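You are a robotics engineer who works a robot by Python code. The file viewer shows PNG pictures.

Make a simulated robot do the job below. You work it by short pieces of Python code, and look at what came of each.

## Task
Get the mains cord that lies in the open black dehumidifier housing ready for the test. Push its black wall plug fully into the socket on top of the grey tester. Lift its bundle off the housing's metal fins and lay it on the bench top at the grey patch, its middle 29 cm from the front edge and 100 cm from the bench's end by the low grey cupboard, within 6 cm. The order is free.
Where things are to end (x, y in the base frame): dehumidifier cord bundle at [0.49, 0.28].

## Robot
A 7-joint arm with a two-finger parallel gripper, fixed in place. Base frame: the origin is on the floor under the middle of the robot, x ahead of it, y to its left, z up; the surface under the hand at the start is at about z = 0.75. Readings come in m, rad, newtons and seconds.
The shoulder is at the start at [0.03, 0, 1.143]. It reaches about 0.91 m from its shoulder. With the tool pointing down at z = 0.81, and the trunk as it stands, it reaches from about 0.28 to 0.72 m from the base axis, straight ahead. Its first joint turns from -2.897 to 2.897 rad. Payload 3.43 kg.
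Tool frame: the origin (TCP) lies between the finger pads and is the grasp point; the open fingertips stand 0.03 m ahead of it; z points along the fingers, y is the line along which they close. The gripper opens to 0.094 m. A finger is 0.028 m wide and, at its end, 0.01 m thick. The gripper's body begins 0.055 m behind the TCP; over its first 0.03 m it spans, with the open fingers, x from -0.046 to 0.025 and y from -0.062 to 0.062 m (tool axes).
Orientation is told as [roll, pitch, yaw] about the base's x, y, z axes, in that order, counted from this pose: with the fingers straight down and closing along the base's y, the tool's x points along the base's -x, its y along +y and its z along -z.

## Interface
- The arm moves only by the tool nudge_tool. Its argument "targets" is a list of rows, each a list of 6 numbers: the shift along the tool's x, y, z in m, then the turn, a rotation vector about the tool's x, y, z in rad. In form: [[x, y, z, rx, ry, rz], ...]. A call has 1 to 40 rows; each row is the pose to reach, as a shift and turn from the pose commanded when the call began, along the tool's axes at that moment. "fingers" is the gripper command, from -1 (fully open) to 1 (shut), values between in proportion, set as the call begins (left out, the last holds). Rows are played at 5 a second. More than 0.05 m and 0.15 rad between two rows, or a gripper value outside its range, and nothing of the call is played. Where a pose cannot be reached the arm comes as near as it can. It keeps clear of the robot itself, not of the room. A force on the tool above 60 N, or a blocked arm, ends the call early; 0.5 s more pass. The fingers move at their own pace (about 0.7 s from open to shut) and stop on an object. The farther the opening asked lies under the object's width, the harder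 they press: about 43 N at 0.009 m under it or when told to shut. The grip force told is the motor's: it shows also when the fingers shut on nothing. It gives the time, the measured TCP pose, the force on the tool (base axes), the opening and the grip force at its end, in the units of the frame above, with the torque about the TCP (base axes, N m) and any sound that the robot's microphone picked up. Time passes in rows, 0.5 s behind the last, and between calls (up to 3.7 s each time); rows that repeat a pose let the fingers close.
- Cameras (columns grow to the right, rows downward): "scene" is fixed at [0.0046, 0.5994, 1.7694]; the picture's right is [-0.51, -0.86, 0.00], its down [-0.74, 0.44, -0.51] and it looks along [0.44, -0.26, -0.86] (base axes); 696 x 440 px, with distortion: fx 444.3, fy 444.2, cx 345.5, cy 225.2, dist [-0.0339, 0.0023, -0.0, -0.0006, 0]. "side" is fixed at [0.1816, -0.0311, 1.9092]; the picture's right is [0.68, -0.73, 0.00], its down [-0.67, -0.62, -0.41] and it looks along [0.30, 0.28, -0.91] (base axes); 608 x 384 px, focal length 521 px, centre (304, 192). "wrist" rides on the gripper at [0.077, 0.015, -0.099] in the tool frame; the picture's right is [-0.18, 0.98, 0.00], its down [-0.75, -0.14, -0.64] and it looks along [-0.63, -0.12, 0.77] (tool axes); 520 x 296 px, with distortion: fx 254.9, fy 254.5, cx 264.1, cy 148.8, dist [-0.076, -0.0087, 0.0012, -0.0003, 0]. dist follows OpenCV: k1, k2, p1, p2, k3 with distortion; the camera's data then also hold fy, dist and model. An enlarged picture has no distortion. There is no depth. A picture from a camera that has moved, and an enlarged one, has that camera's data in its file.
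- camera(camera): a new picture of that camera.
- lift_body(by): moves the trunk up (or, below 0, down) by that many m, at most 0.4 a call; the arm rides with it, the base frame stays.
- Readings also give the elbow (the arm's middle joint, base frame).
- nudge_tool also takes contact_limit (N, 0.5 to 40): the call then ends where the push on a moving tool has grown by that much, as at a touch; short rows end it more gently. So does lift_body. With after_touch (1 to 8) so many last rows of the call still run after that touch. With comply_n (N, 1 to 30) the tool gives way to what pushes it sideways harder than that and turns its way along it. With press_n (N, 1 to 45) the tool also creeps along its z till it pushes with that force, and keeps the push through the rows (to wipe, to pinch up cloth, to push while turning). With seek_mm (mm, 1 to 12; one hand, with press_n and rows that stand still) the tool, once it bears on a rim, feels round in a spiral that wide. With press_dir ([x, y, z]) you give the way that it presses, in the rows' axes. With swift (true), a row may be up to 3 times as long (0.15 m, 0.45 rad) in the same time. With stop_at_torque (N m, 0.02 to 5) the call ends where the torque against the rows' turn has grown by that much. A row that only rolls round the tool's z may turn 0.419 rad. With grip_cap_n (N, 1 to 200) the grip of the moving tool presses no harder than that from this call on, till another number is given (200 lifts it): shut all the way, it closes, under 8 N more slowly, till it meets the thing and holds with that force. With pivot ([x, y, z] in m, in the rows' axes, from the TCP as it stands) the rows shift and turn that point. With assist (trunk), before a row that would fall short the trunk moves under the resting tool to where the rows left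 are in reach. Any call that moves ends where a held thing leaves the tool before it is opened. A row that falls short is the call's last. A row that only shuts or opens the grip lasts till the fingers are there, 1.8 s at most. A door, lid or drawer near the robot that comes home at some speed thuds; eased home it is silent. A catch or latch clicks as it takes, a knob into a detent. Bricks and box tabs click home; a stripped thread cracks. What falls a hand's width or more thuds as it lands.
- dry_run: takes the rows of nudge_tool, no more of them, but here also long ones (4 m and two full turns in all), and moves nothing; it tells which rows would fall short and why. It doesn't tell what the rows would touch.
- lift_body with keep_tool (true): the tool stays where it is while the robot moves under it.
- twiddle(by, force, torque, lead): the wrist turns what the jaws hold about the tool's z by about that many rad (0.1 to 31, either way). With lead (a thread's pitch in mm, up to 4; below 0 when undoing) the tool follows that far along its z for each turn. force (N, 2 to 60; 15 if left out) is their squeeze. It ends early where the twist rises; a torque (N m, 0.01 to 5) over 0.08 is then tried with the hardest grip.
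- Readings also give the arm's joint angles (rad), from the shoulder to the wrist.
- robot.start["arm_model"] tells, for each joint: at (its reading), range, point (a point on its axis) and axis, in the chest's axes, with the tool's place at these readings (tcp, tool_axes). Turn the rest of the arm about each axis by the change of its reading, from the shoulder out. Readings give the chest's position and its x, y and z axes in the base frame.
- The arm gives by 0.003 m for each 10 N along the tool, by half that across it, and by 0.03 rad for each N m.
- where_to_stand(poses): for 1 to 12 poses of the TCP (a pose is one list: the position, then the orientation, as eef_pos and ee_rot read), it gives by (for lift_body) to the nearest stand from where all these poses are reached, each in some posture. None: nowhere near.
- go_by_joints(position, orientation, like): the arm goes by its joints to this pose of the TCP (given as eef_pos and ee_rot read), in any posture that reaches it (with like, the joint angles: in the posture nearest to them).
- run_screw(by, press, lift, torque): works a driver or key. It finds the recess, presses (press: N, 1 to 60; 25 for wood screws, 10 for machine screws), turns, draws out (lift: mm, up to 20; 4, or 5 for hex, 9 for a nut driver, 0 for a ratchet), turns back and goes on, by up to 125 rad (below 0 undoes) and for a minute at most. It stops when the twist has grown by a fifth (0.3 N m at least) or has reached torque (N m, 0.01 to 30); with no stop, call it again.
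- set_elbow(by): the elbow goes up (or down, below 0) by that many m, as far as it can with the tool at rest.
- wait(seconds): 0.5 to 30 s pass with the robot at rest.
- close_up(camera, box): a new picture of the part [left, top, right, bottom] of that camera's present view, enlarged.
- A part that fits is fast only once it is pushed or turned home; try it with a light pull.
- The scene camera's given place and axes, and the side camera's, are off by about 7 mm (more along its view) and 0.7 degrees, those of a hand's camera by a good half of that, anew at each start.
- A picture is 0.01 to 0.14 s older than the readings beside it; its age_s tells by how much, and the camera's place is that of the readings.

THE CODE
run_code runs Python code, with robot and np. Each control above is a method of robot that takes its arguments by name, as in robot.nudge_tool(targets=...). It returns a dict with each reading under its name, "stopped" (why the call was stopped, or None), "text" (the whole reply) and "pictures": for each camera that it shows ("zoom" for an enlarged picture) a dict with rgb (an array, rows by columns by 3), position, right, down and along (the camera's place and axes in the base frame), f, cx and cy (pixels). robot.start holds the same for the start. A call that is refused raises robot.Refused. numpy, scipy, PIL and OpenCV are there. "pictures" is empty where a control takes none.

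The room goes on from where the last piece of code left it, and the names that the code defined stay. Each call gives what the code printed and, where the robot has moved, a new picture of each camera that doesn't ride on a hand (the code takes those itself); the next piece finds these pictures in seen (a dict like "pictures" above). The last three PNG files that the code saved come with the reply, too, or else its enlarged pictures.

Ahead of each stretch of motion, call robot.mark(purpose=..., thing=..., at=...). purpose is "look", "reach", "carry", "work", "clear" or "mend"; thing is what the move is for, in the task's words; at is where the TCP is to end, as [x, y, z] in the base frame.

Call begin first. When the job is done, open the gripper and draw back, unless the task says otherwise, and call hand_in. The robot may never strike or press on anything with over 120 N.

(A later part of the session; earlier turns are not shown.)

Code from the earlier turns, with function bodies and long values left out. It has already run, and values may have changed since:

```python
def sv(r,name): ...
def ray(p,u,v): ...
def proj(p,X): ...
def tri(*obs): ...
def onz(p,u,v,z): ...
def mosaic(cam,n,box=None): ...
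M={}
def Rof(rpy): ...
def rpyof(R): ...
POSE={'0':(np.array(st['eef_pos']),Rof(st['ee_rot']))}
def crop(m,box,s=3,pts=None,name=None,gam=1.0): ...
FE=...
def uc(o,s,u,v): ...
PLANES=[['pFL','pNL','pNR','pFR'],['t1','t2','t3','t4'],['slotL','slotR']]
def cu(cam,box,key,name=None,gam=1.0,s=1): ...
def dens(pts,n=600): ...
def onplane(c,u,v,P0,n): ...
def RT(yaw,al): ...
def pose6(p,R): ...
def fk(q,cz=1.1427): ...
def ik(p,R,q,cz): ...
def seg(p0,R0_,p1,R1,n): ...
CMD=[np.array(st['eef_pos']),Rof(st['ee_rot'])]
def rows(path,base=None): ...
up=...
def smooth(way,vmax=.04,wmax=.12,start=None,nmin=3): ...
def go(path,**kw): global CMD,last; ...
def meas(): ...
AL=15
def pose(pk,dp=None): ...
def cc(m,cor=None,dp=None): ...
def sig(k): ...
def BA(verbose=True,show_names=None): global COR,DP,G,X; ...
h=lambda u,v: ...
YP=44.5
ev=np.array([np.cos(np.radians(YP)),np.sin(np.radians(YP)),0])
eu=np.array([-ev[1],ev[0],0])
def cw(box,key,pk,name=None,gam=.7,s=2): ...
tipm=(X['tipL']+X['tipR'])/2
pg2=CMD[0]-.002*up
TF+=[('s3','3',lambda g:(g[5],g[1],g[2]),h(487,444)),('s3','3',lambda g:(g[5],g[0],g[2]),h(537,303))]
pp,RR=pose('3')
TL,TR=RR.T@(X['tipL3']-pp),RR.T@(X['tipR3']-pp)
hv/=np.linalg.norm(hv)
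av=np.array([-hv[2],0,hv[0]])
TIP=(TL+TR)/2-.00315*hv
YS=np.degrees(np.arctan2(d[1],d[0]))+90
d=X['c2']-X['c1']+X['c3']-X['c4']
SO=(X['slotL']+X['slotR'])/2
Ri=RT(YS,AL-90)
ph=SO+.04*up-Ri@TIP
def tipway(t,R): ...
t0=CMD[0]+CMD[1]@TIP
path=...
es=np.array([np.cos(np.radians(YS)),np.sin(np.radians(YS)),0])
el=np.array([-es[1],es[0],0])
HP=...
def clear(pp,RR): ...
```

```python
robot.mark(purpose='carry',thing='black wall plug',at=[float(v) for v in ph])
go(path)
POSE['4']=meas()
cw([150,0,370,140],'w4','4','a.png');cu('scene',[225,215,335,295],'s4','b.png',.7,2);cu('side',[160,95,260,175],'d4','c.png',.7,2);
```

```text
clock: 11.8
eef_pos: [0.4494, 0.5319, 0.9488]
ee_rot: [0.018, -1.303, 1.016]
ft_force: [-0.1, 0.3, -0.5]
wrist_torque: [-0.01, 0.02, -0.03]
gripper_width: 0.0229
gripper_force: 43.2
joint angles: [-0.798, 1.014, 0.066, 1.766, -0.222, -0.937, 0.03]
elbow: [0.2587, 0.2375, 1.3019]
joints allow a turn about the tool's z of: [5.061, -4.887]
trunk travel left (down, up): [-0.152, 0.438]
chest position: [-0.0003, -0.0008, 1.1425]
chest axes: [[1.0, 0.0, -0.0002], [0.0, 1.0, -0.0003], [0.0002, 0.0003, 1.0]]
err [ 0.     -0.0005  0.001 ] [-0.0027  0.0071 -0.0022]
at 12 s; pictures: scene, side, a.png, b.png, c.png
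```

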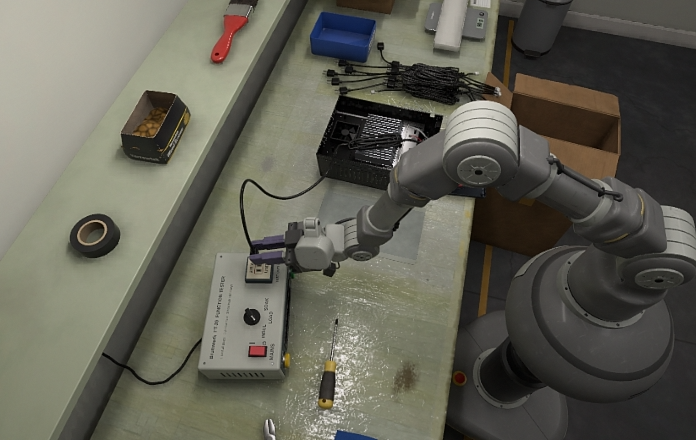

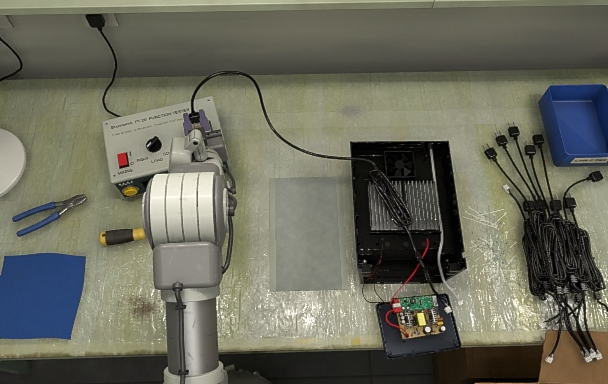

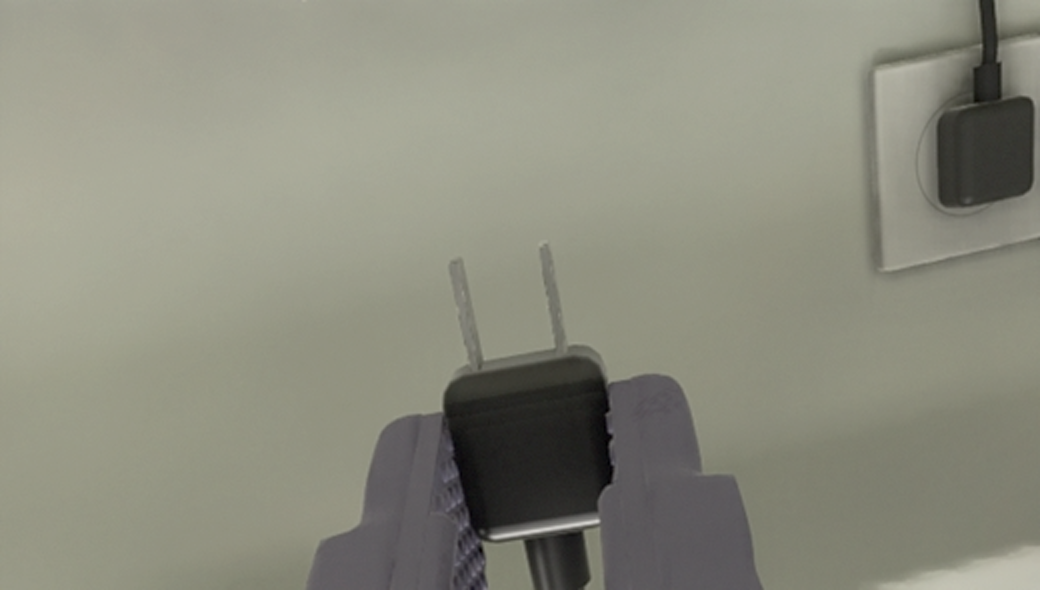

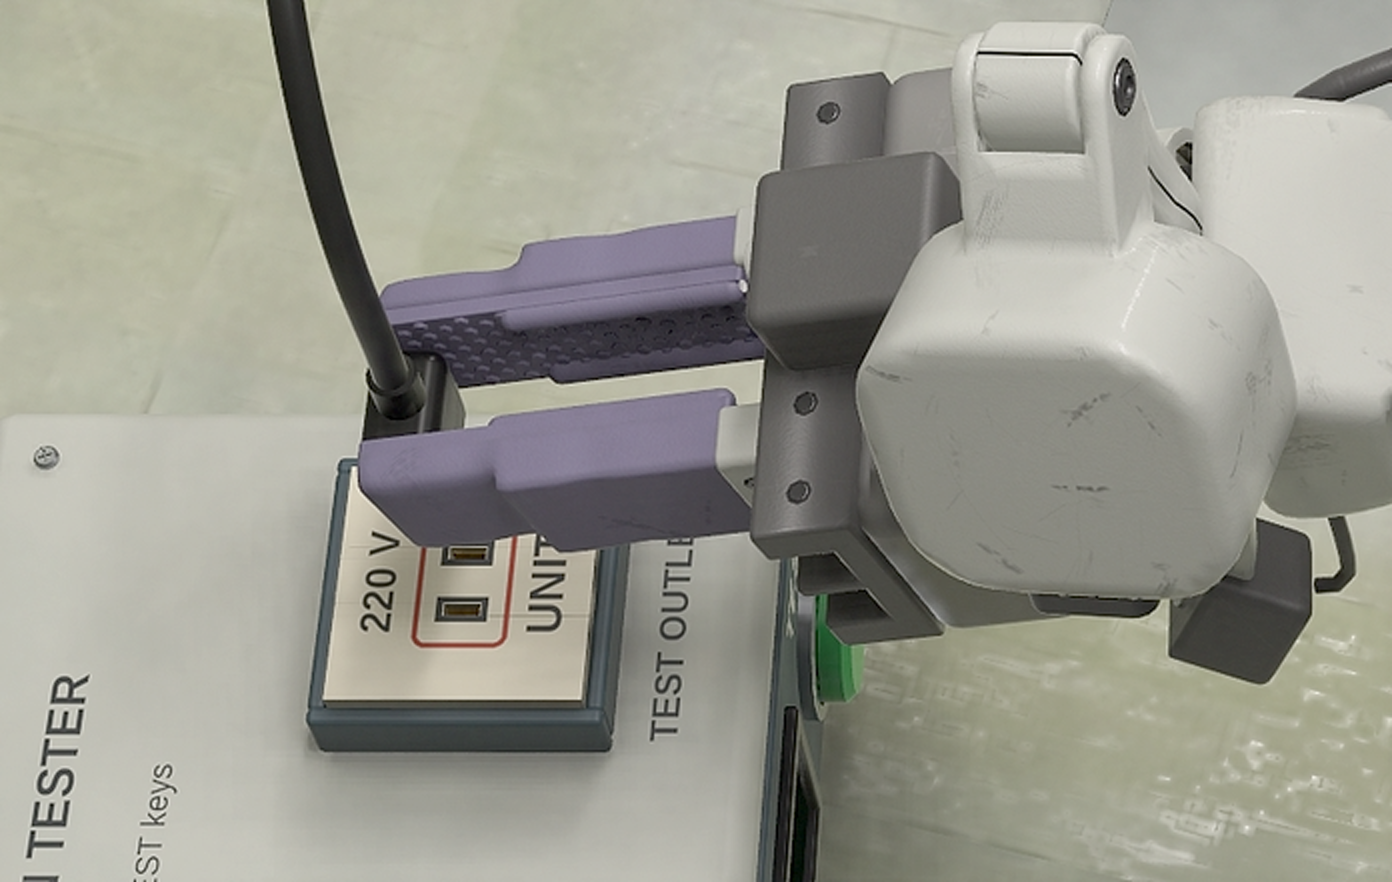

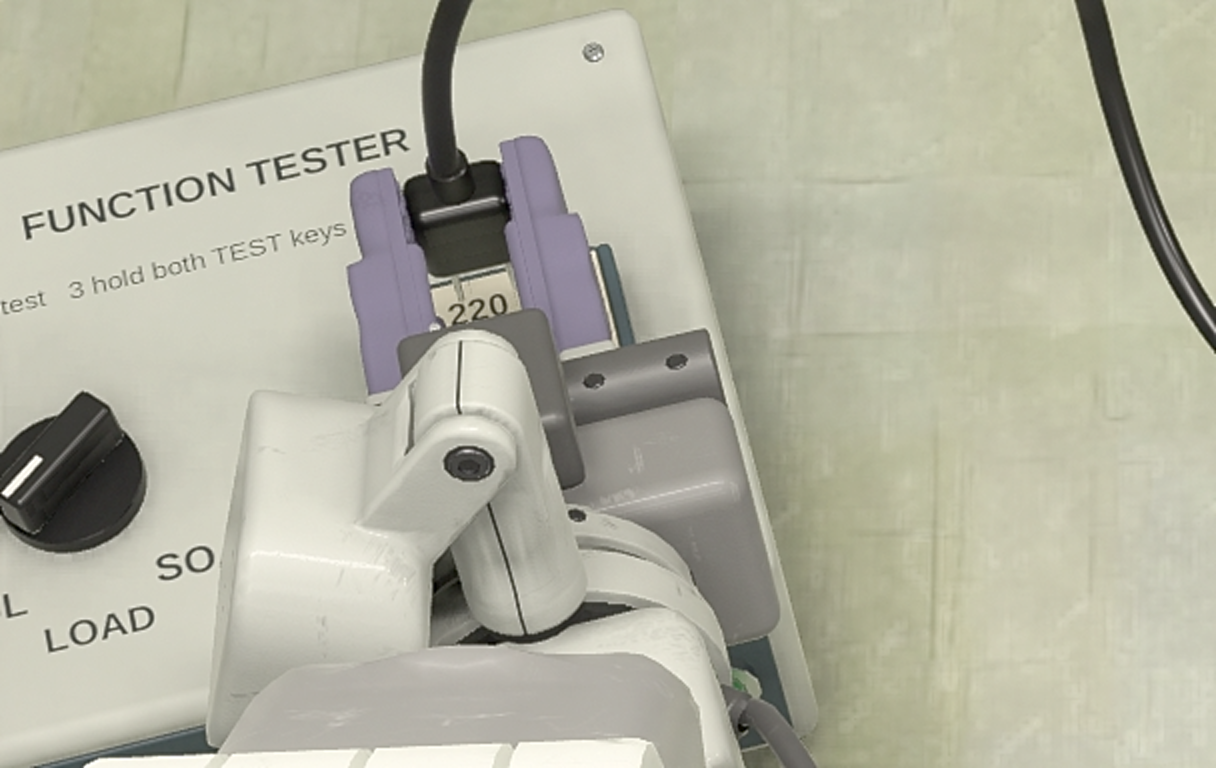

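```python
TF+=[('s4','4',lambda g:(-g[5],-g[1],g[2]),h(828,111)),('s4','4',lambda g:(-g[5],g[0],g[2]),h(806,402)),('s4','4',lambda g:(-g[5],g[1],g[2]),h(798,491)),
('d4','4',lambda g:(-g[5],-g[0],g[2]),h(594,380)),('d4','4',lambda g:(-g[5],-g[1],g[2]),h(676,361))]
FE['t1'].update(s4=h(46,456),d4=h(593,51));FE['slotL'].update(s4=h(461,609))
FE['boot']={'s4':h(391,380),'d4':h(447,167)}
BA(show_names=['boot','slotL','slotR','tipL3','tipR3','pFL'])
SO=(X['slotL']+X['slotR'])/2
pp,RR=pose('3');TL,TR=RR.T@(X['tipL3']-pp),RR.T@(X['tipR3']-pp);TIP=(TL+TR)/2-.00315*hv
pp,RR=pose('4');t=pp+RR@TIP-SO;print('tip-socket',t@es,t@el,t[2]);t=X['boot']-SO;print('boot-socket',t@es,t@el,t[2]);print('axis',RR@av@es,RR@av@el,'y',RR[:,1]@es)
print(proj(cc('w4'),[pp+RR@TL,pp+RR@TR])*2, proj(cc('d4'),[pp+RR@TL,pp+RR@TR])*2)
r=robot.camera(camera='wrist')['pictures']['wrist'];crop(r,[0,0,520,296],2,None,'a.png');
cu('side',[185,105,215,135],'d4b','b.png',.7,2);print(proj(cc('d4b'),[pp+RR@TL,pp+RR@TR])*2)
```

```text
tool s0 [0.0134 0.047  0.0299] [ 1.6589 -1.6495]
tool w1p [0.0134 0.0248 0.0299] [-1.9388  0.1396]
[[-0.0044  0.0026 -0.0059 -0.0082 -0.0008 -0.0054]
 [ 0.0001  0.0018  0.0034 -0.0008  0.0031 -0.0061]
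 [-0.0002 -0.0003 -0.005  -0.0021 -0.0069  0.0005]]
[ 0.0215  0.0392 -0.0626  0.0134  0.0299  0.0233]
{'0': array([ 0.    ,  0.0001,  0.    ,  0.0001, -0.0002, -0.0008]), '1': array([-0.0008, -0.0003, -0.0005, -0.0004,  0.0002,  0.0006]), '2': array([ 0.0005,  0.0008,  0.0004,  0.0002, -0.0002,  0.0001]), '3': array([-0.0001, -0.0002,  0.    , -0.0001,  0.    , -0.    ]), '4': array([ 0.0002, -0.0002,  0.    ,  0.    ,  0.    ,  0.0001])}
pFL [0.5282 0.4047 0.7497] [0.0006 0.0004 0.001 ]
slotL [0.4583 0.5606 0.8675] [0.0006 0.0005 0.001 ]
slotR [0.4691 0.5541 0.8675] [0.0006 0.0005 0.001 ]
tipL3 [0.4625 0.3796 0.7583] [0.0005 0.0004 0.0017]
tipR3 [0.4712 0.3709 0.759 ] [0.0006 0.0004 0.0021]
boot [0.4643 0.5565 0.9545] [0.0007 0.0005 0.0012]
tip-socket -0.0008836121258982901 -0.0009262225908386089 0.040597051703468834
boot-socket -0.0004216853552437588 -0.0010102149738038997 0.08700488978985677
axis -0.00663150002352937 0.004809843427658798 y 0.0021631044684201866
[[540.644  244.5896]
 [451.2269 263.2715]] [[460.2568 294.0768]
 [513.5628 284.3595]]
[[470.0602 528.2302]
 [612.2074 502.318 ]]
at 12 s; pictures: a.png, b.png
```

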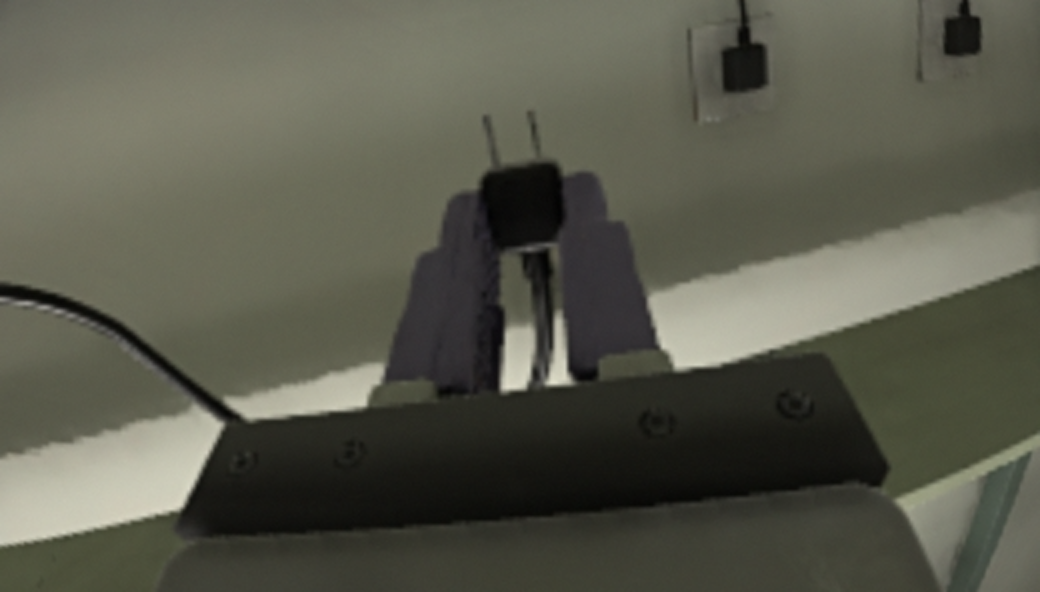

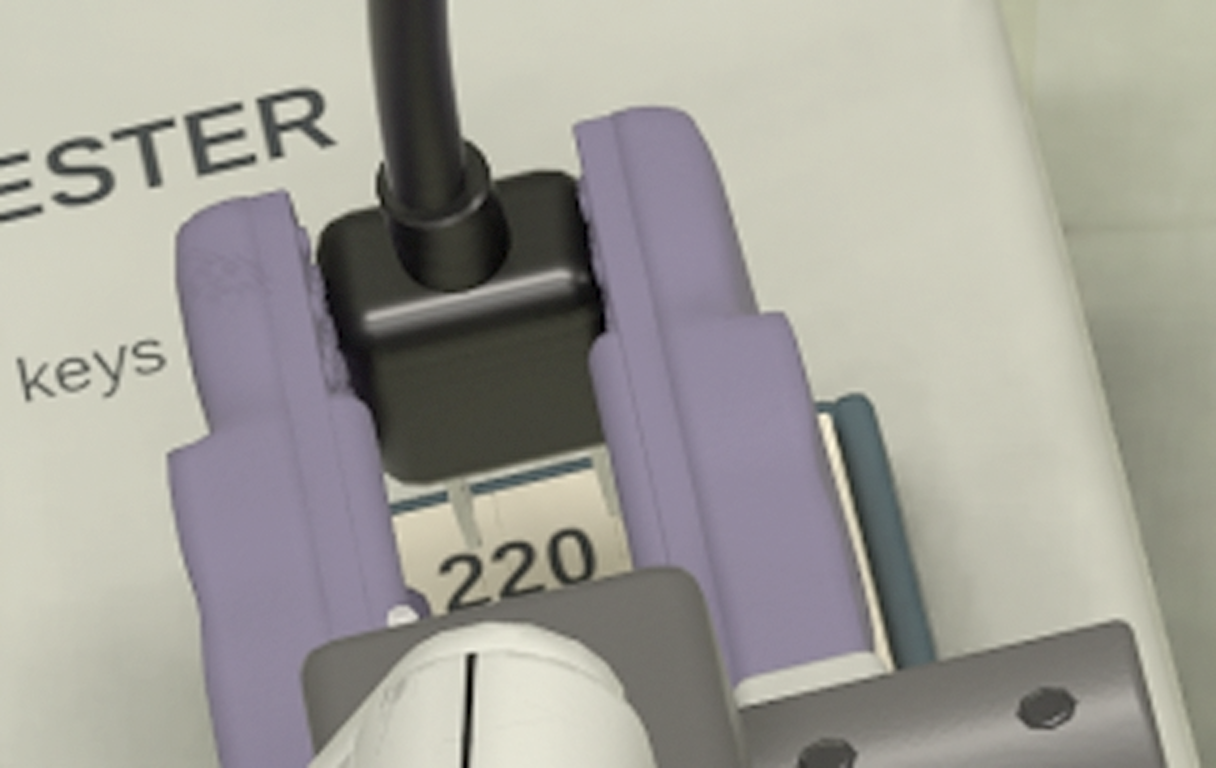

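```python
tl=tri((cc('w4'),*h(543,243)),(cc('d4b'),*h(474,545)));tr=tri((cc('w4'),*h(453,261)),(cc('d4b'),*h(614,517)));print(tl,tr)
print(RR.T@(tl[0]-pp),RR.T@(tr[0]-pp),TL,TR)
tm=(tl[0]+tr[0])/2+.00315*es;t=tm-SO;print(t@es,t@el,t[2])
# blade width from the picture on the bench
S3=cc('s3');a_=X['tipL3'];print(proj(S3,[a_,a_-.0063*up,a_-.005*up])*2)
cu('scene',[238,238,278,264],'s4b','a.png',.5,2)
crop(M['s_plug'],[380,190,520,330],6,None,'b.png');print((proj(cc('s_plug'),[X['tipL'],X['tipL']-.0063*up])-[380,190]+.5)*6)
```

```text
(array([0.4564, 0.5558, 0.9078]), [0.0002, 0.0002]) (array([0.4667, 0.5491, 0.9078]), [0.0001, 0.0001])
[0.0332 0.0063 0.0342] [ 0.0333 -0.006   0.0337] [0.0325 0.0061 0.0355] [ 0.0326 -0.0063  0.0347]
-0.002188016056465363 -0.0006564927065733145 0.04025262646742511
[[907.7552 644.4531]
 [909.3151 668.8772]
 [908.9944 663.8564]]
[[551.2303 603.4155]
 [556.7613 689.507 ]]
at 12 s; pictures: a.png, b.png
```

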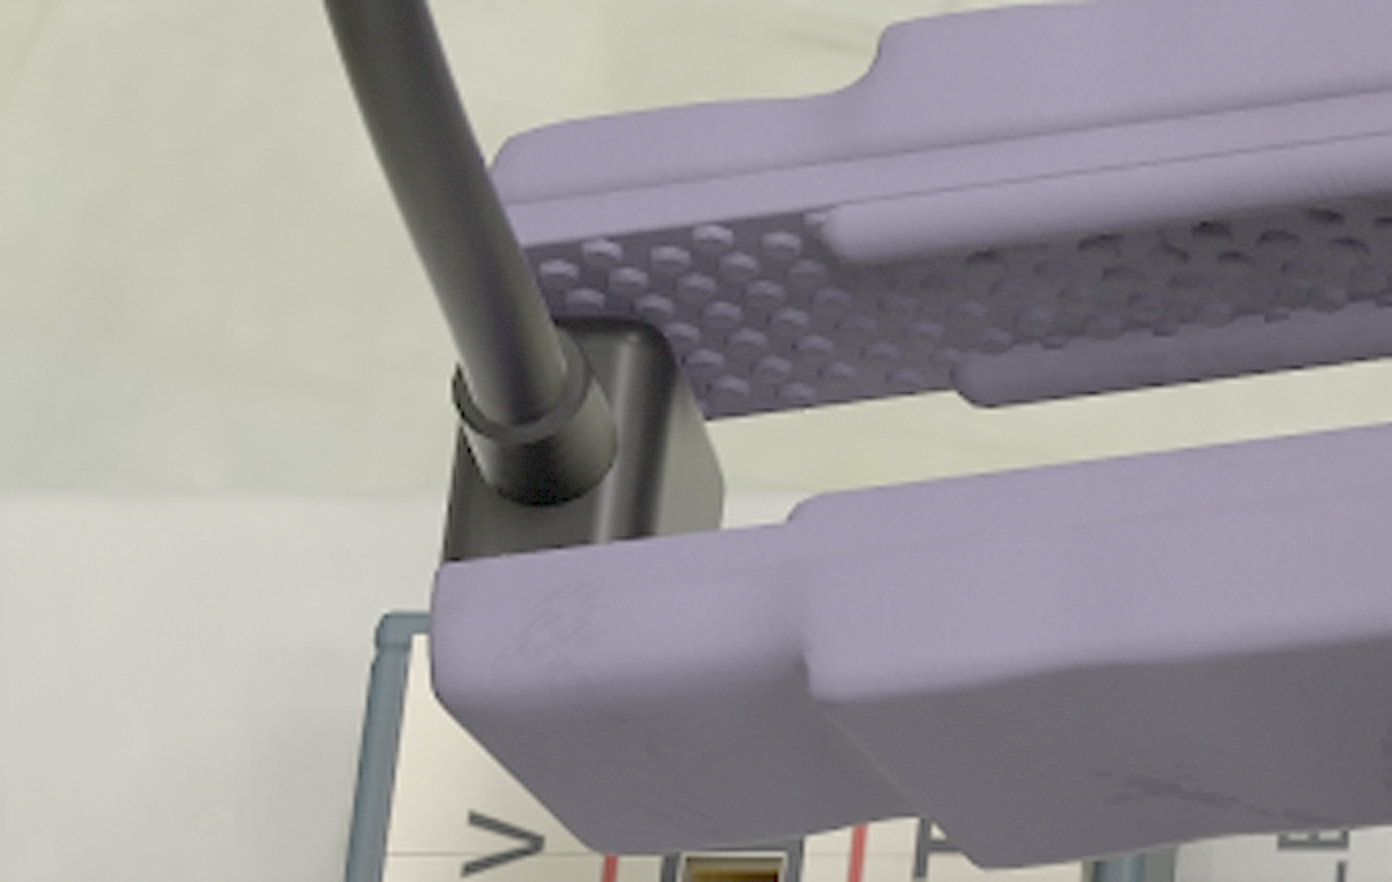

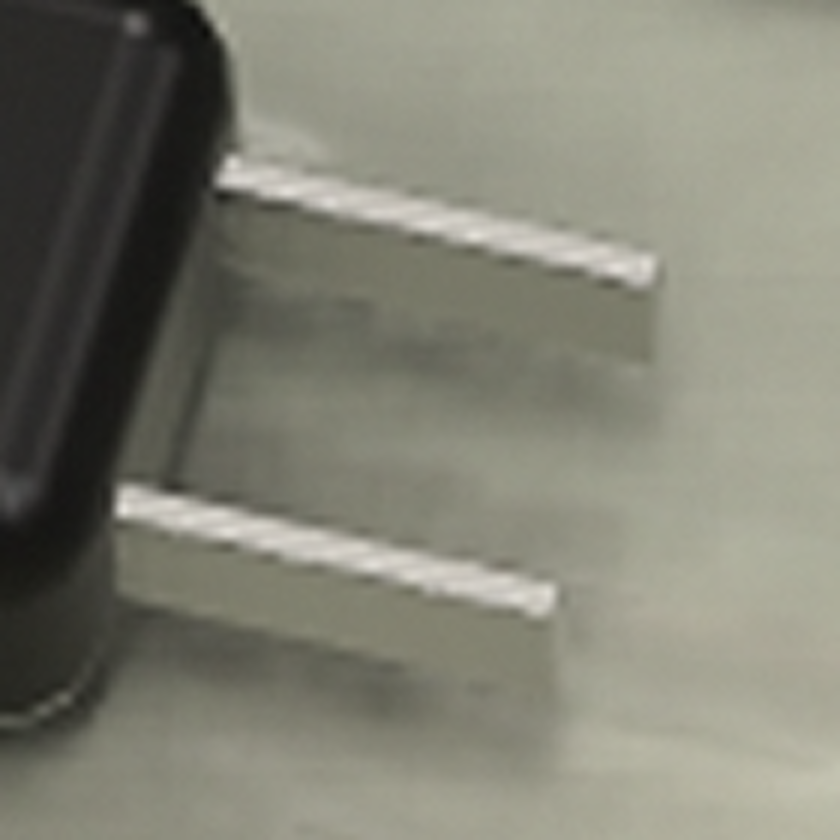

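```python
p5=CMD[0]+.0012*es+.0008*el-.0372*up
robot.mark(purpose='carry',thing='black wall plug',at=[float(v) for v in p5])
go(smooth([(p5,CMD[1])],vmax=.02))
POSE['5']=meas();pp,RR=pose('5');t=pp+RR@TIP-SO;print('tip-socket',t@es,t@el,t[2],'axis',RR@av@es,RR@av@el)
cw([170,0,350,110],'w5','5','a.png');cu('side',[187,118,213,140],'d5','b.png',.8,2);cu('scene',[235,248,285,282],'s5','c.png',.6,2);
print(proj(cc('d5'),[X['slotL'],X['slotR']])*2)
```

```text
clock: 13.0
eef_pos: [0.4509, 0.5326, 0.9122]
ee_rot: [-0.003, -1.31, 1.037]
ft_force: [0.3, 0.3, -0.3]
wrist_torque: [0.0, 0.08, 0.01]
gripper_width: 0.0229
gripper_force: 43.2
joint angles: [-0.799, 1.105, 0.063, 1.719, -0.218, -0.986, 0.012]
elbow: [0.2666, 0.2457, 1.2734]
joints allow a turn about the tool's z of: [4.887, -4.712]
trunk travel left (down, up): [-0.152, 0.438]
chest position: [-0.0002, -0.0009, 1.1425]
chest axes: [[1.0, 0.0, -0.0002], [0.0, 1.0, -0.0002], [0.0002, 0.0002, 1.0]]
err [ 0.0016 -0.0013  0.0016] [ 0.0005 -0.0012 -0.0015]
tip-socket 0.000877655514759584 -0.0017685469483787305 0.004150430165194563 axis 0.0003062830525031331 -0.0007740139942624802
[[517.1394 533.5578]
 [690.3758 492.9709]]
at 13 s; pictures: scene, side, a.png, b.png, c.png
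```

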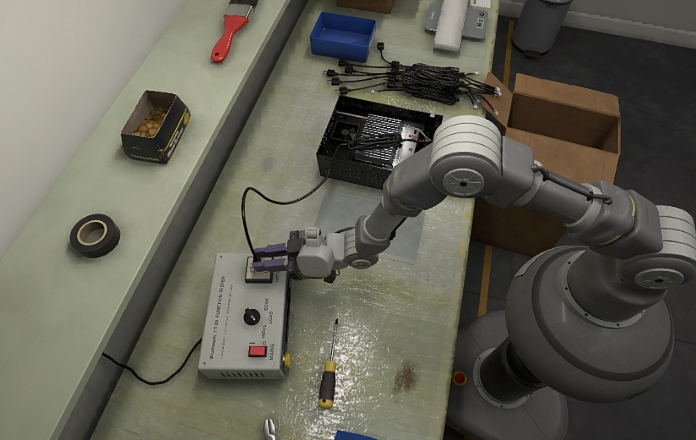

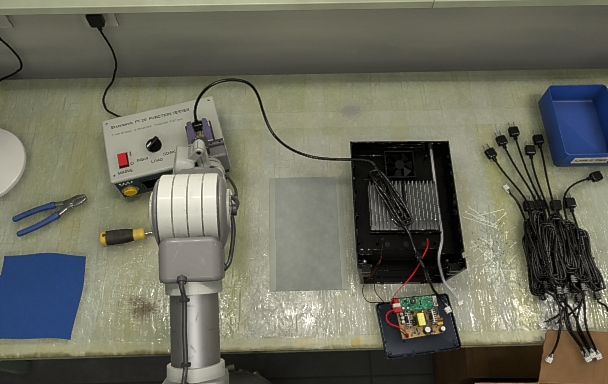

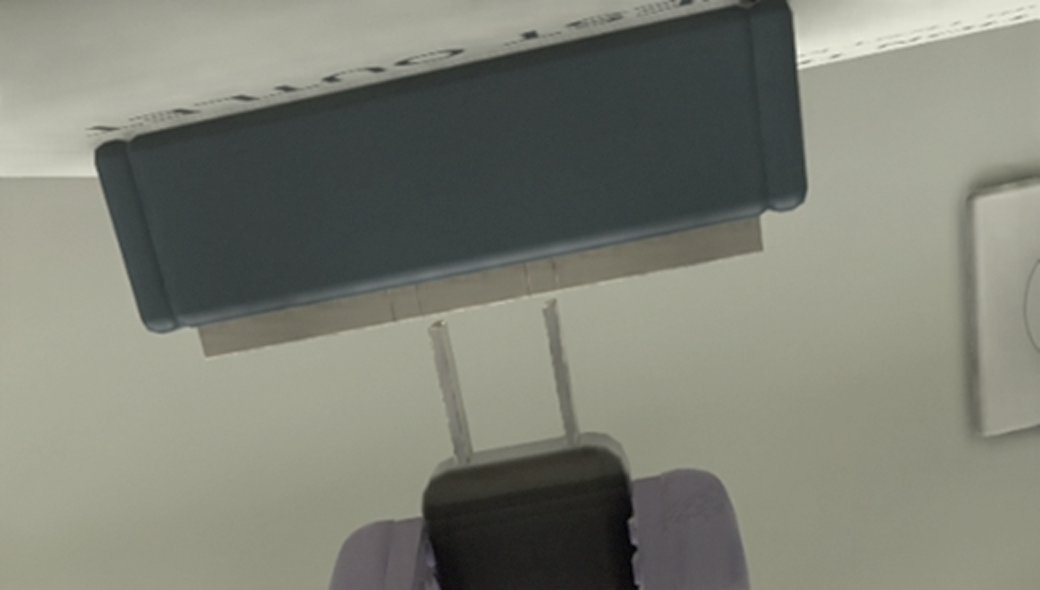

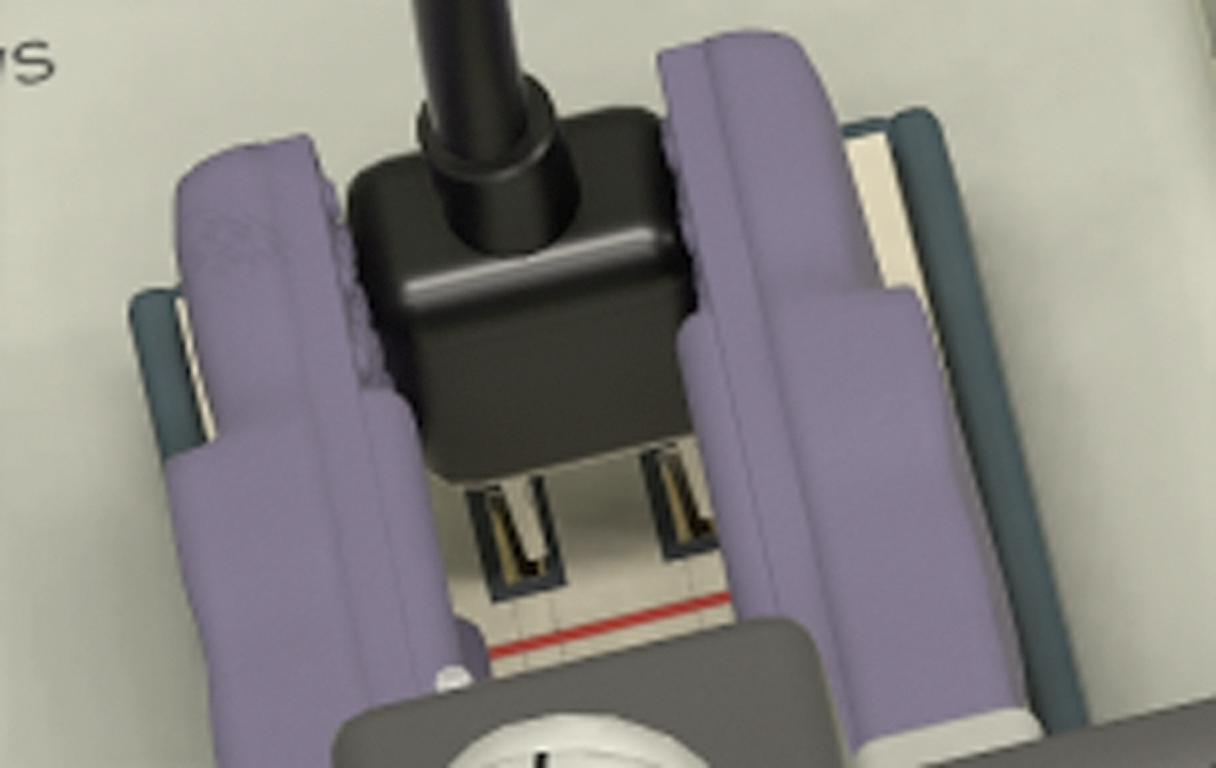

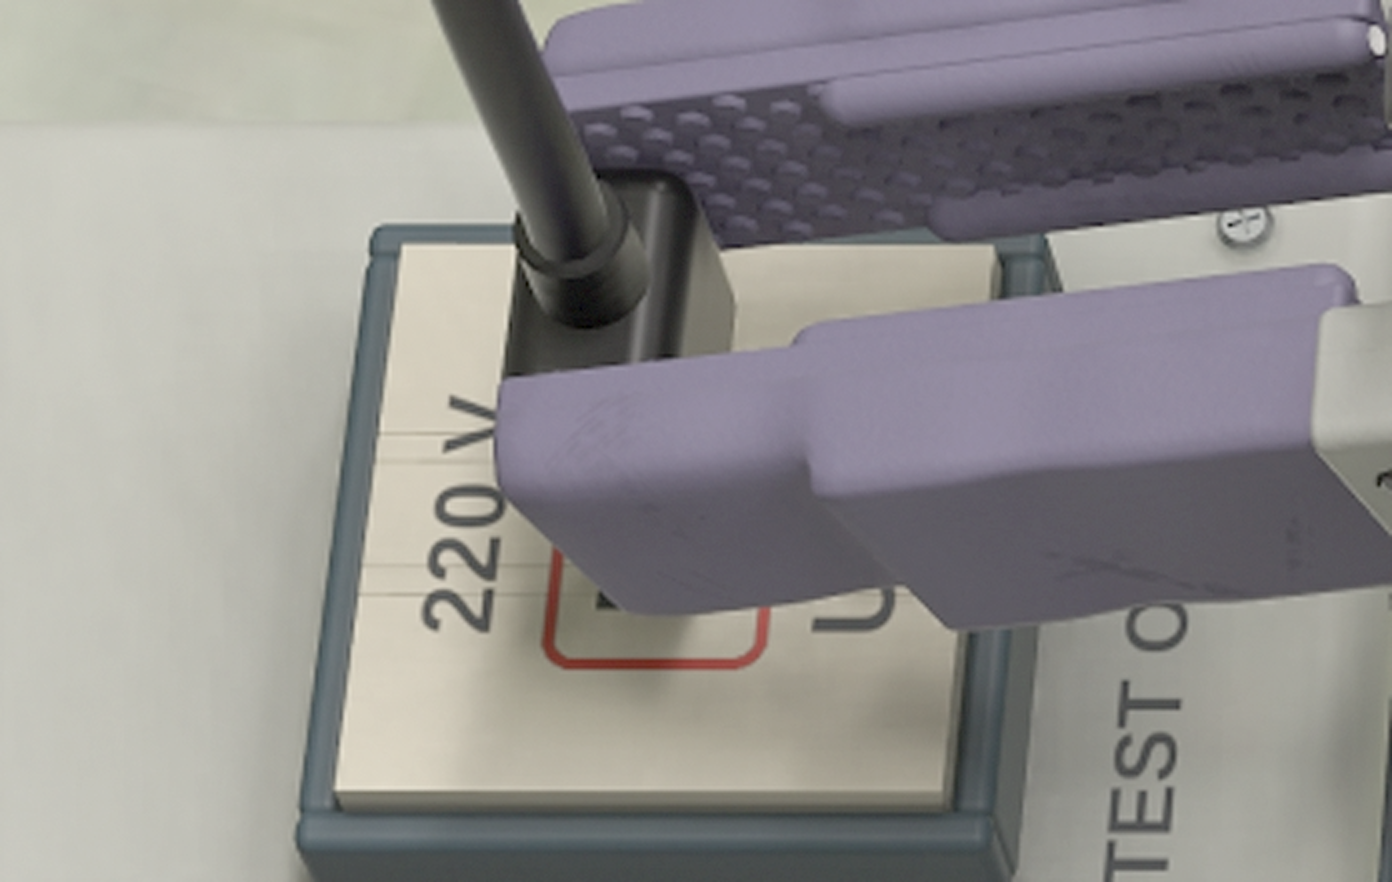

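```python
FE['c3'].update(w5=h(205,357),s5=h(994,244));FE['c4'].update(w5=h(763,250),s5=h(945,791));FE['c1'].update(s5=h(335,790));FE['c2'].update(s5=h(401,243),d5=h(886,133))
FE['slotL'].update(d5=h(516,537))
FE['boot5']={'s5':h(571,222),'d5':h(487,124)};FE['tipL5']={'w5':h(549,300),'d5':h(538,560)}
BA(show_names=['boot5','slotL','slotR','tipL5','pFL'])
SO=(X['slotL']+X['slotR'])/2
t=X['tipL5']+.00315*es-X['slotL'];print('tipL',t@es,t@el,t[2]);t=X['boot5']-SO;print('boot',t@es,t@el,t[2])
```

```text
pFL w2 [0.4164 1.5204]
tool s0 [0.0135 0.047  0.0297] [ 1.5004 -1.5141]
tool w1p [0.0135 0.0248 0.0297] [-2.1588  0.2168]
[[-0.0039  0.0024 -0.0059 -0.0081 -0.0012 -0.0049]
 [ 0.0003  0.0023  0.0034 -0.0001  0.0029 -0.0058]
 [-0.0003 -0.0003 -0.0056 -0.0026 -0.0065  0.0009]]
[ 0.0215  0.0392 -0.0631  0.0135  0.0297  0.0236]
{'0': array([ 0.    ,  0.0001, -0.    ,  0.    , -0.0001, -0.0009]), '1': array([-0.0007, -0.0004, -0.0004, -0.0004,  0.0002,  0.0006]), '2': array([ 0.0006,  0.0008,  0.0005,  0.0002, -0.0002,  0.0001]), '3': array([-0.    , -0.0002,  0.    , -0.    ,  0.0001, -0.    ]), '4': array([ 0.0004, -0.0001,  0.0002, -0.    ,  0.0001,  0.0001]), '5': array([-0.0003, -0.0001, -0.0002, -0.0001,  0.    , -0.    ])}
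pFL [0.5282 0.4047 0.7505] [0.0005 0.0004 0.0009]
slotL [0.4582 0.5604 0.8684] [0.0004 0.0004 0.0005]
slotR [0.4691 0.554  0.8684] [0.0005 0.0005 0.0005]
boot5 [0.4644 0.5558 0.9218] [0.0006 0.0005 0.001 ]
tipL5 [0.4572 0.5564 0.8708] [0.0005 0.0006 0.0005]
tipL -0.0007773850456562898 -0.0011587714387321384 0.0023713217697325373
boot -0.0008283734574750368 -0.0013463537227719818 0.05344083987536952
at 13 s; pictures: none, as the robot has not moved
```

```python
p6=CMD[0]+.0007*es+.0013*el;Rc=CMD[1]
robot.mark(purpose='work',thing='black wall plug',at=[float(v) for v in p6-.0195*up])
go([(p6-d*up,Rc) for d in(0,.001,.0025,.004,.006,.008,.0105,.013,.0155,.018,.0195)],contact_limit=15)
POSE['6']=meas();t=POSE['6'][0]+POSE['6'][1]@TIP-POSE['5'][0]-POSE['5'][1]@TIP;print(t@es,t@el,t[2])
cw([170,30,350,140],'w6','6','a.png');cu('side',[187,120,213,142],'d6','b.png',.8,2);
```

```text
clock: 16.0
eef_pos: [0.4515, 0.5345, 0.8987]
ee_rot: [-0.012, -1.322, 1.044]
ft_force: [0.1, -0.2, 1.5]
wrist_torque: [-0.01, 0.01, 0.0]
gripper_width: 0.0229
gripper_force: 42.7
joint angles: [-0.801, 1.143, 0.066, 1.695, -0.215, -1.011, 0.002]
elbow: [0.2687, 0.2503, 1.2581]
joints allow a turn about the tool's z of: [4.887, -4.712]
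trunk travel left (down, up): [-0.152, 0.438]
chest position: [-0.0003, -0.001, 1.1424]
chest axes: [[1.0, 0.0001, -0.0002], [-0.0001, 1.0, -0.0001], [0.0002, 0.0001, 1.0]]
stopped in row 11: the force on the tool changed by as much as was asked; the commanded pose now lies on the row's line, as far along as the tool got
err [ 0.003  -0.0007  0.0076] [ 0.0097 -0.0092 -0.0032]
0.002424543180917646 0.00031425899666391306 -0.013151964221681627
at 16 s; pictures: scene, side, a.png, b.png
```

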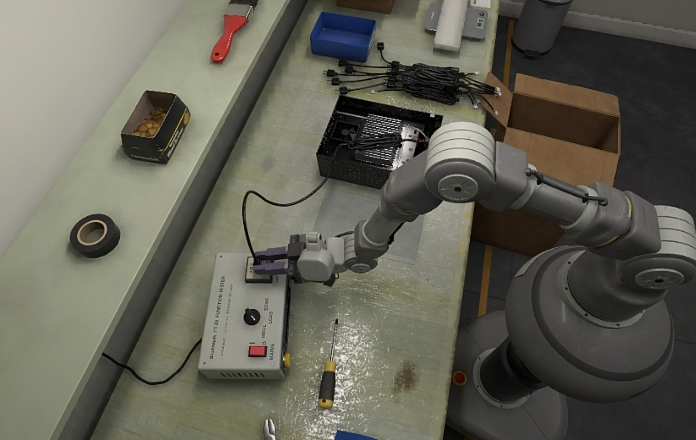

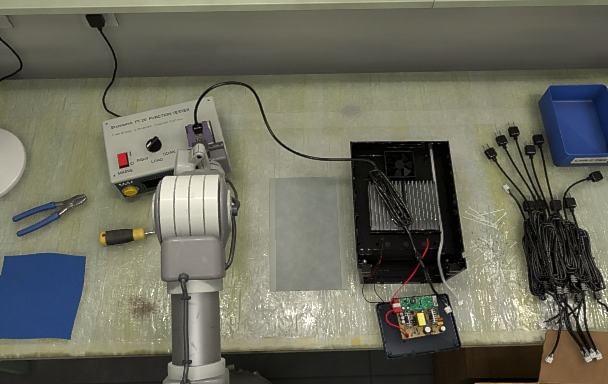

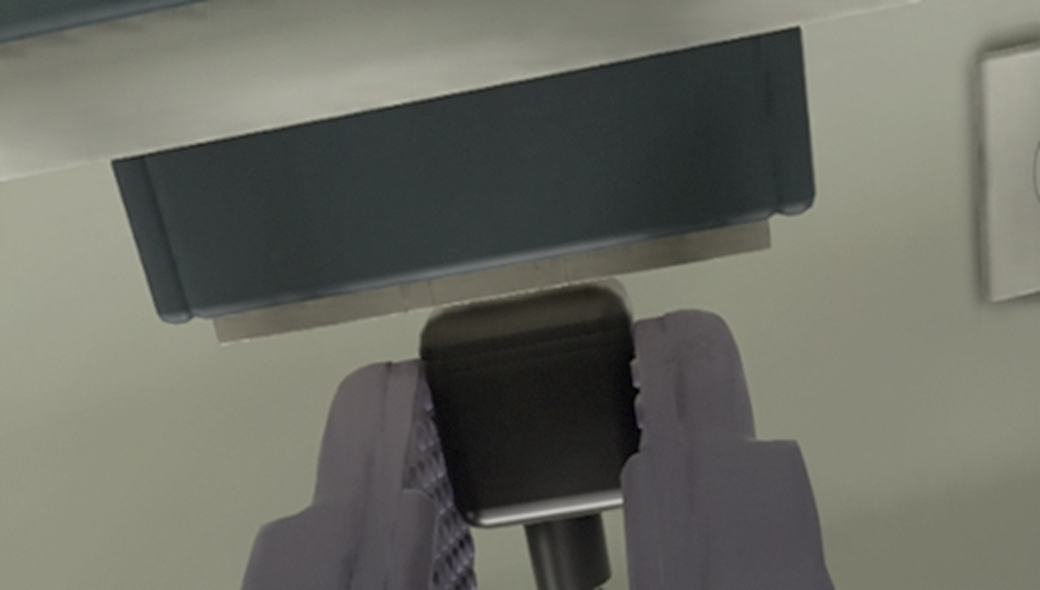

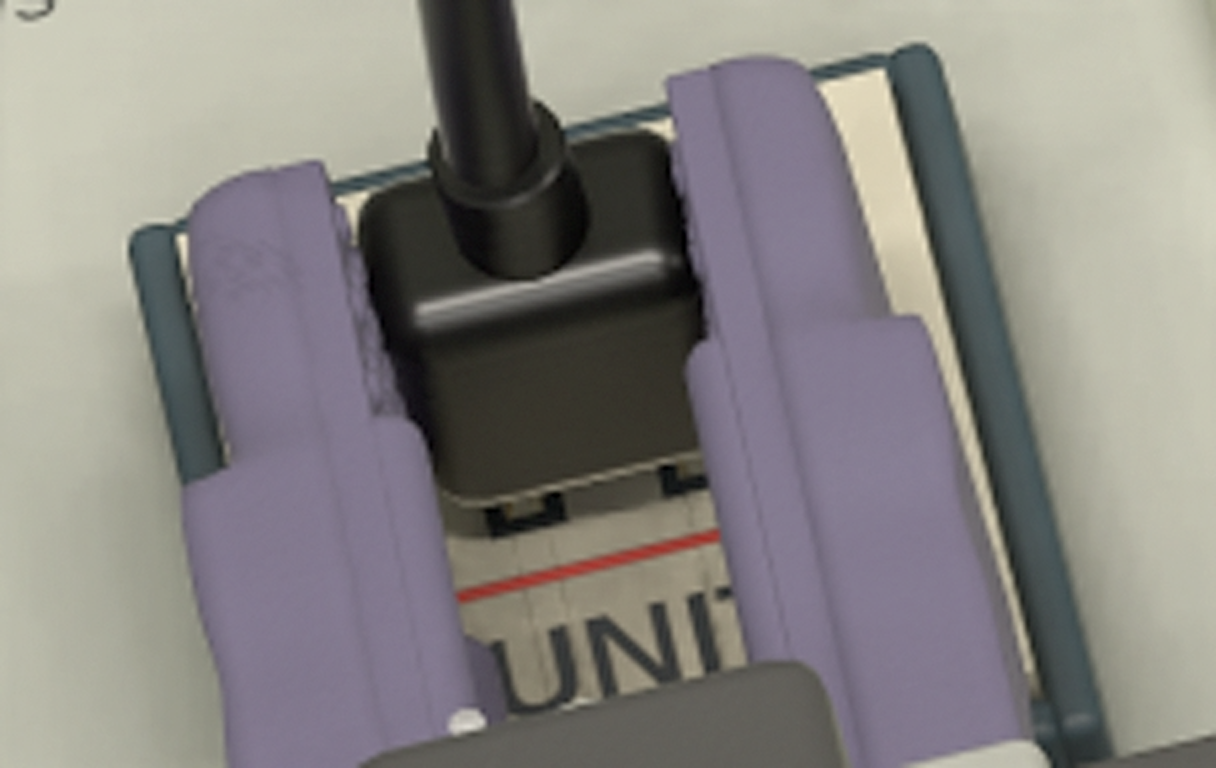

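```python
CMD=[p6-.0125*up,Rc]
robot.mark(purpose='work',thing='black wall plug',at=[float(v) for v in POSE['6'][0]-.0055*up])
c0=CMD[0].copy()
go([(c0-d*up,Rc) for d in(.002,.004,.0055,.007,.0085,.01,.011,.012,.013,.013,.013)],contact_limit=36)
POSE['7']=meas();t=POSE['7'][0]+POSE['7'][1]@TIP-POSE['5'][0]-POSE['5'][1]@TIP;print(t@es,t@el,t[2])
cw([170,30,350,140],'w7','7','a.png');cu('side',[187,120,213,142],'d7','b.png',.8,2);cu('scene',[235,248,285,282],'s7','c.png',.6,2);
```

```text
clock: 18.3
eef_pos: [0.4493, 0.5332, 0.8936]
ee_rot: [-0.018, -1.336, 1.047]
ft_force: [0.4, -2.6, 20.9]
mean force: [0.92, -1.97, 20.58]
wrist_torque: [0.38, -0.21, 0.0]
gripper_width: 0.0229
gripper_force: 43.0
joint angles: [-0.801, 1.168, 0.068, 1.679, -0.211, -1.033, -0.003]
elbow: [0.2708, 0.2514, 1.252]
joints allow a turn about the tool's z of: [4.887, -4.712]
trunk travel left (down, up): [-0.152, 0.438]
chest position: [-0.0015, -0.0011, 1.143]
chest axes: [[1.0, -0.0001, 0.0008], [0.0001, 1.0, 0.0013], [-0.0008, -0.0013, 1.0]]
heard: snap
err [ 0.0008 -0.002   0.0085] [ 0.0211 -0.0175 -0.0061]
0.0007433696627664513 0.0014085326924812242 -0.017838685442424056
at 18 s; pictures: scene, side, a.png, b.png, c.png
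```

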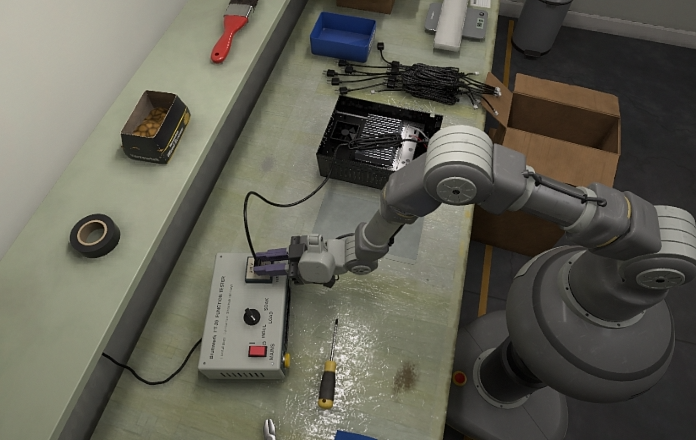

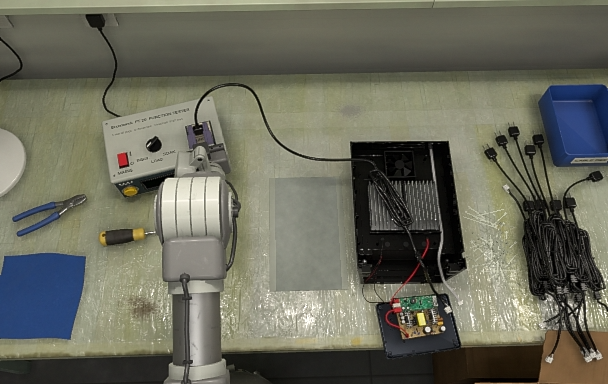

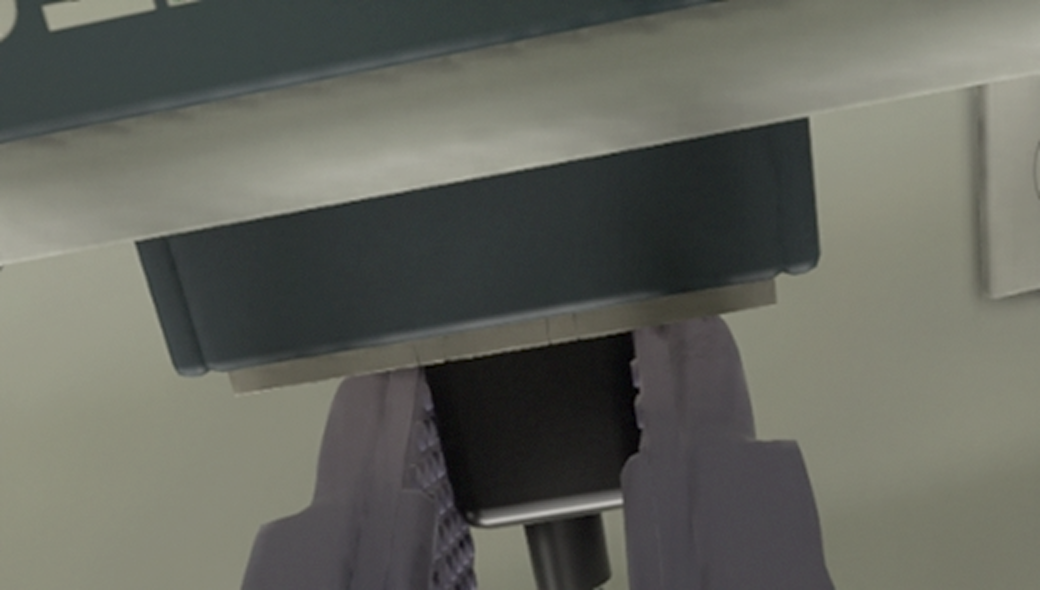

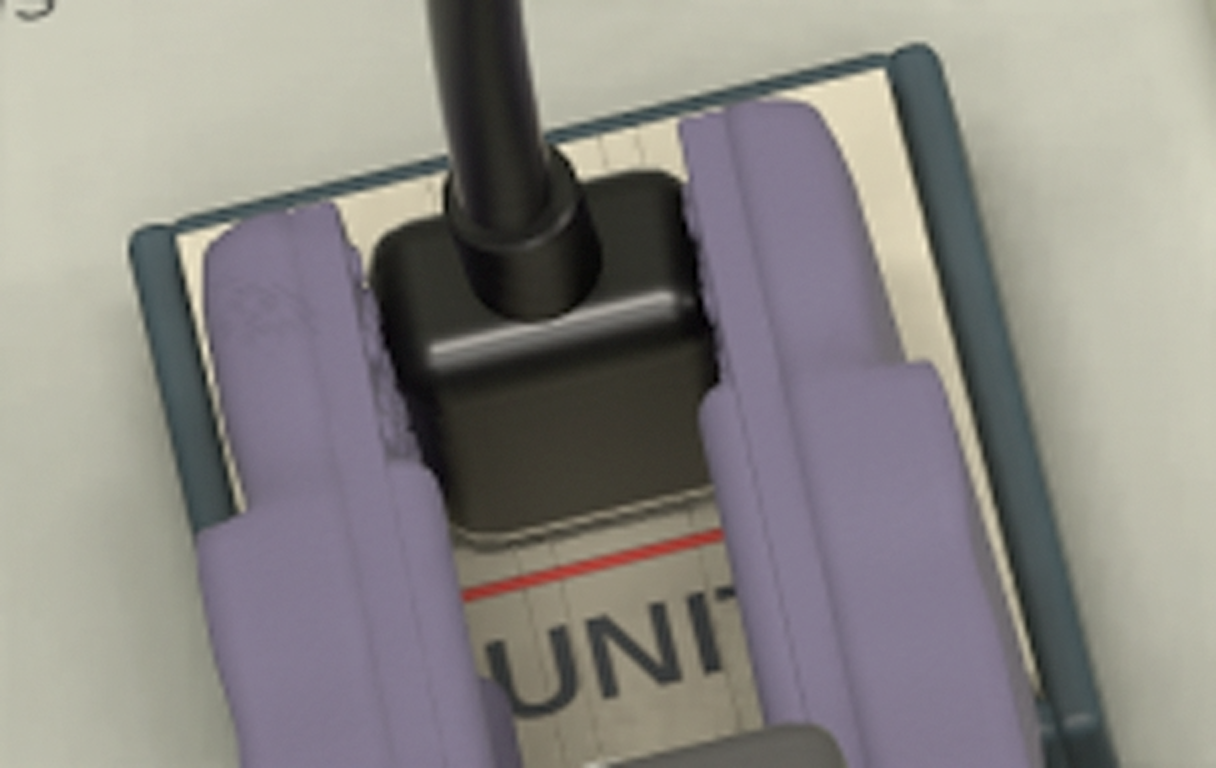

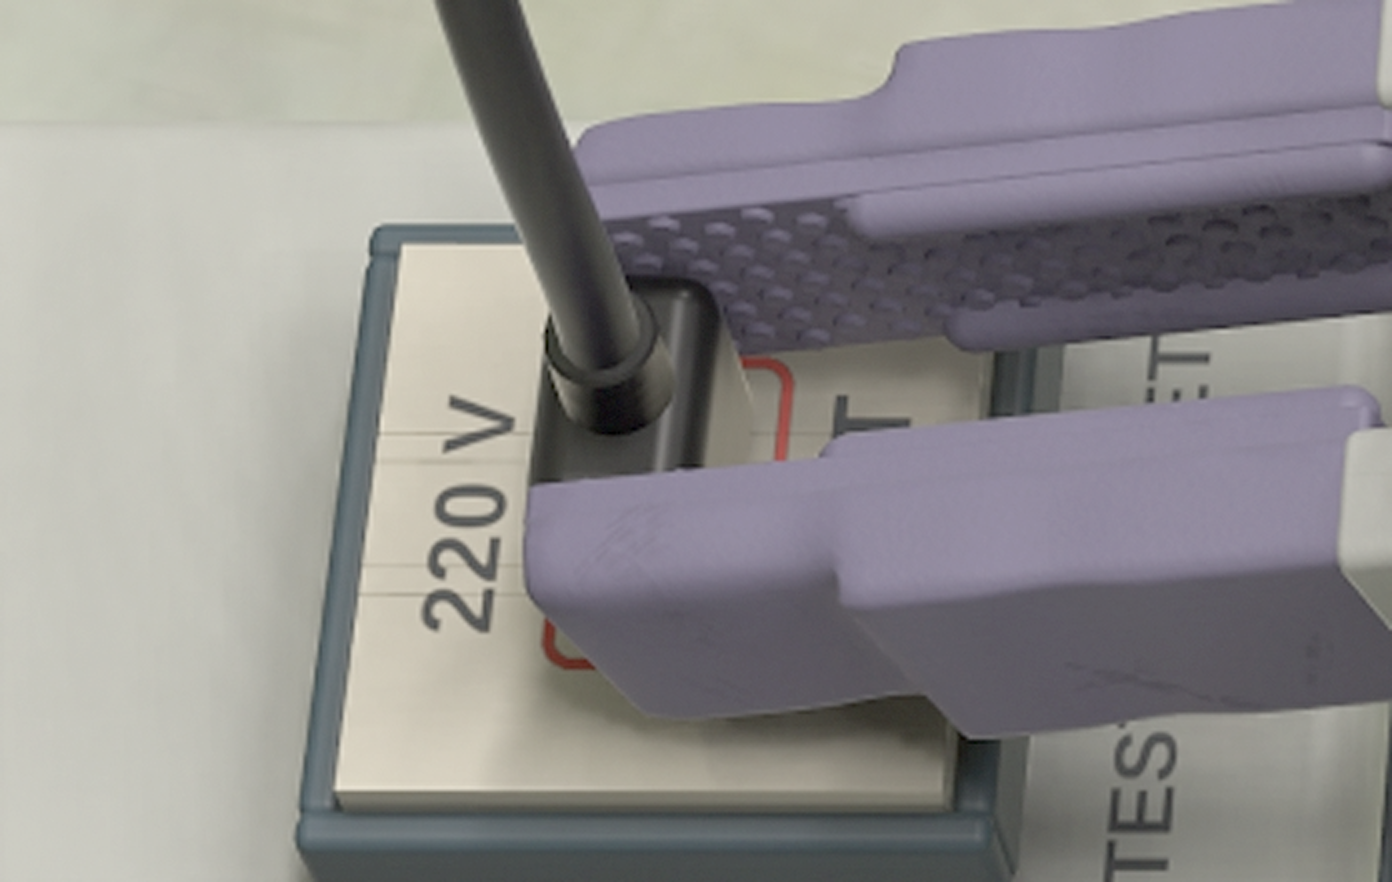

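```python
b7=tri((cc('s7'),*h(602,335)),(cc('d7'),*h(513,194)));t=b7[0]-SO;print(b7,t@es,t@el,t[2])
# length from face to boot end, from the picture on the bench
W=cc('w3');zc=X['tipL3'][2]
tp=onz(W,*h(493.5,84.5),zc);rt=onz(W,*h(516,205),zc);bt=onz(W,*h(568,459),zc+.001);print(np.linalg.norm(rt-tp),np.linalg.norm(bt-tp))
W=cc('w5');pp,RR=pose('5');P0=X['tipL5']
for q in[(549,300),(573,440)]: print(onplane(W,*h(*q),P0,es)-SO)
# height of the socket's front edge in the wrist camera, now and at the last stop
for k,q in(('w5',(484,303.5)),('w6',(495,295)),('w7',(505,348))):
    print(k,onplane(cc(k),*h(*q),X['c3'],es)[2]-SO[2])
```

```text
(array([0.4633, 0.557 , 0.9038]), [0.0001, 0.0001]) -0.00034288584212148585 0.00014414603696416106 0.035445975553276
0.014751284908887899 0.05024950363533865
[-0.0064 -0.0007  0.0024]
[-0.0064 -0.0007  0.0171]
w5 6.094340746531923e-05
w6 -0.00043087862409019184
w7 -0.000232667499153294
at 18 s; pictures: none, as the robot has not moved
```

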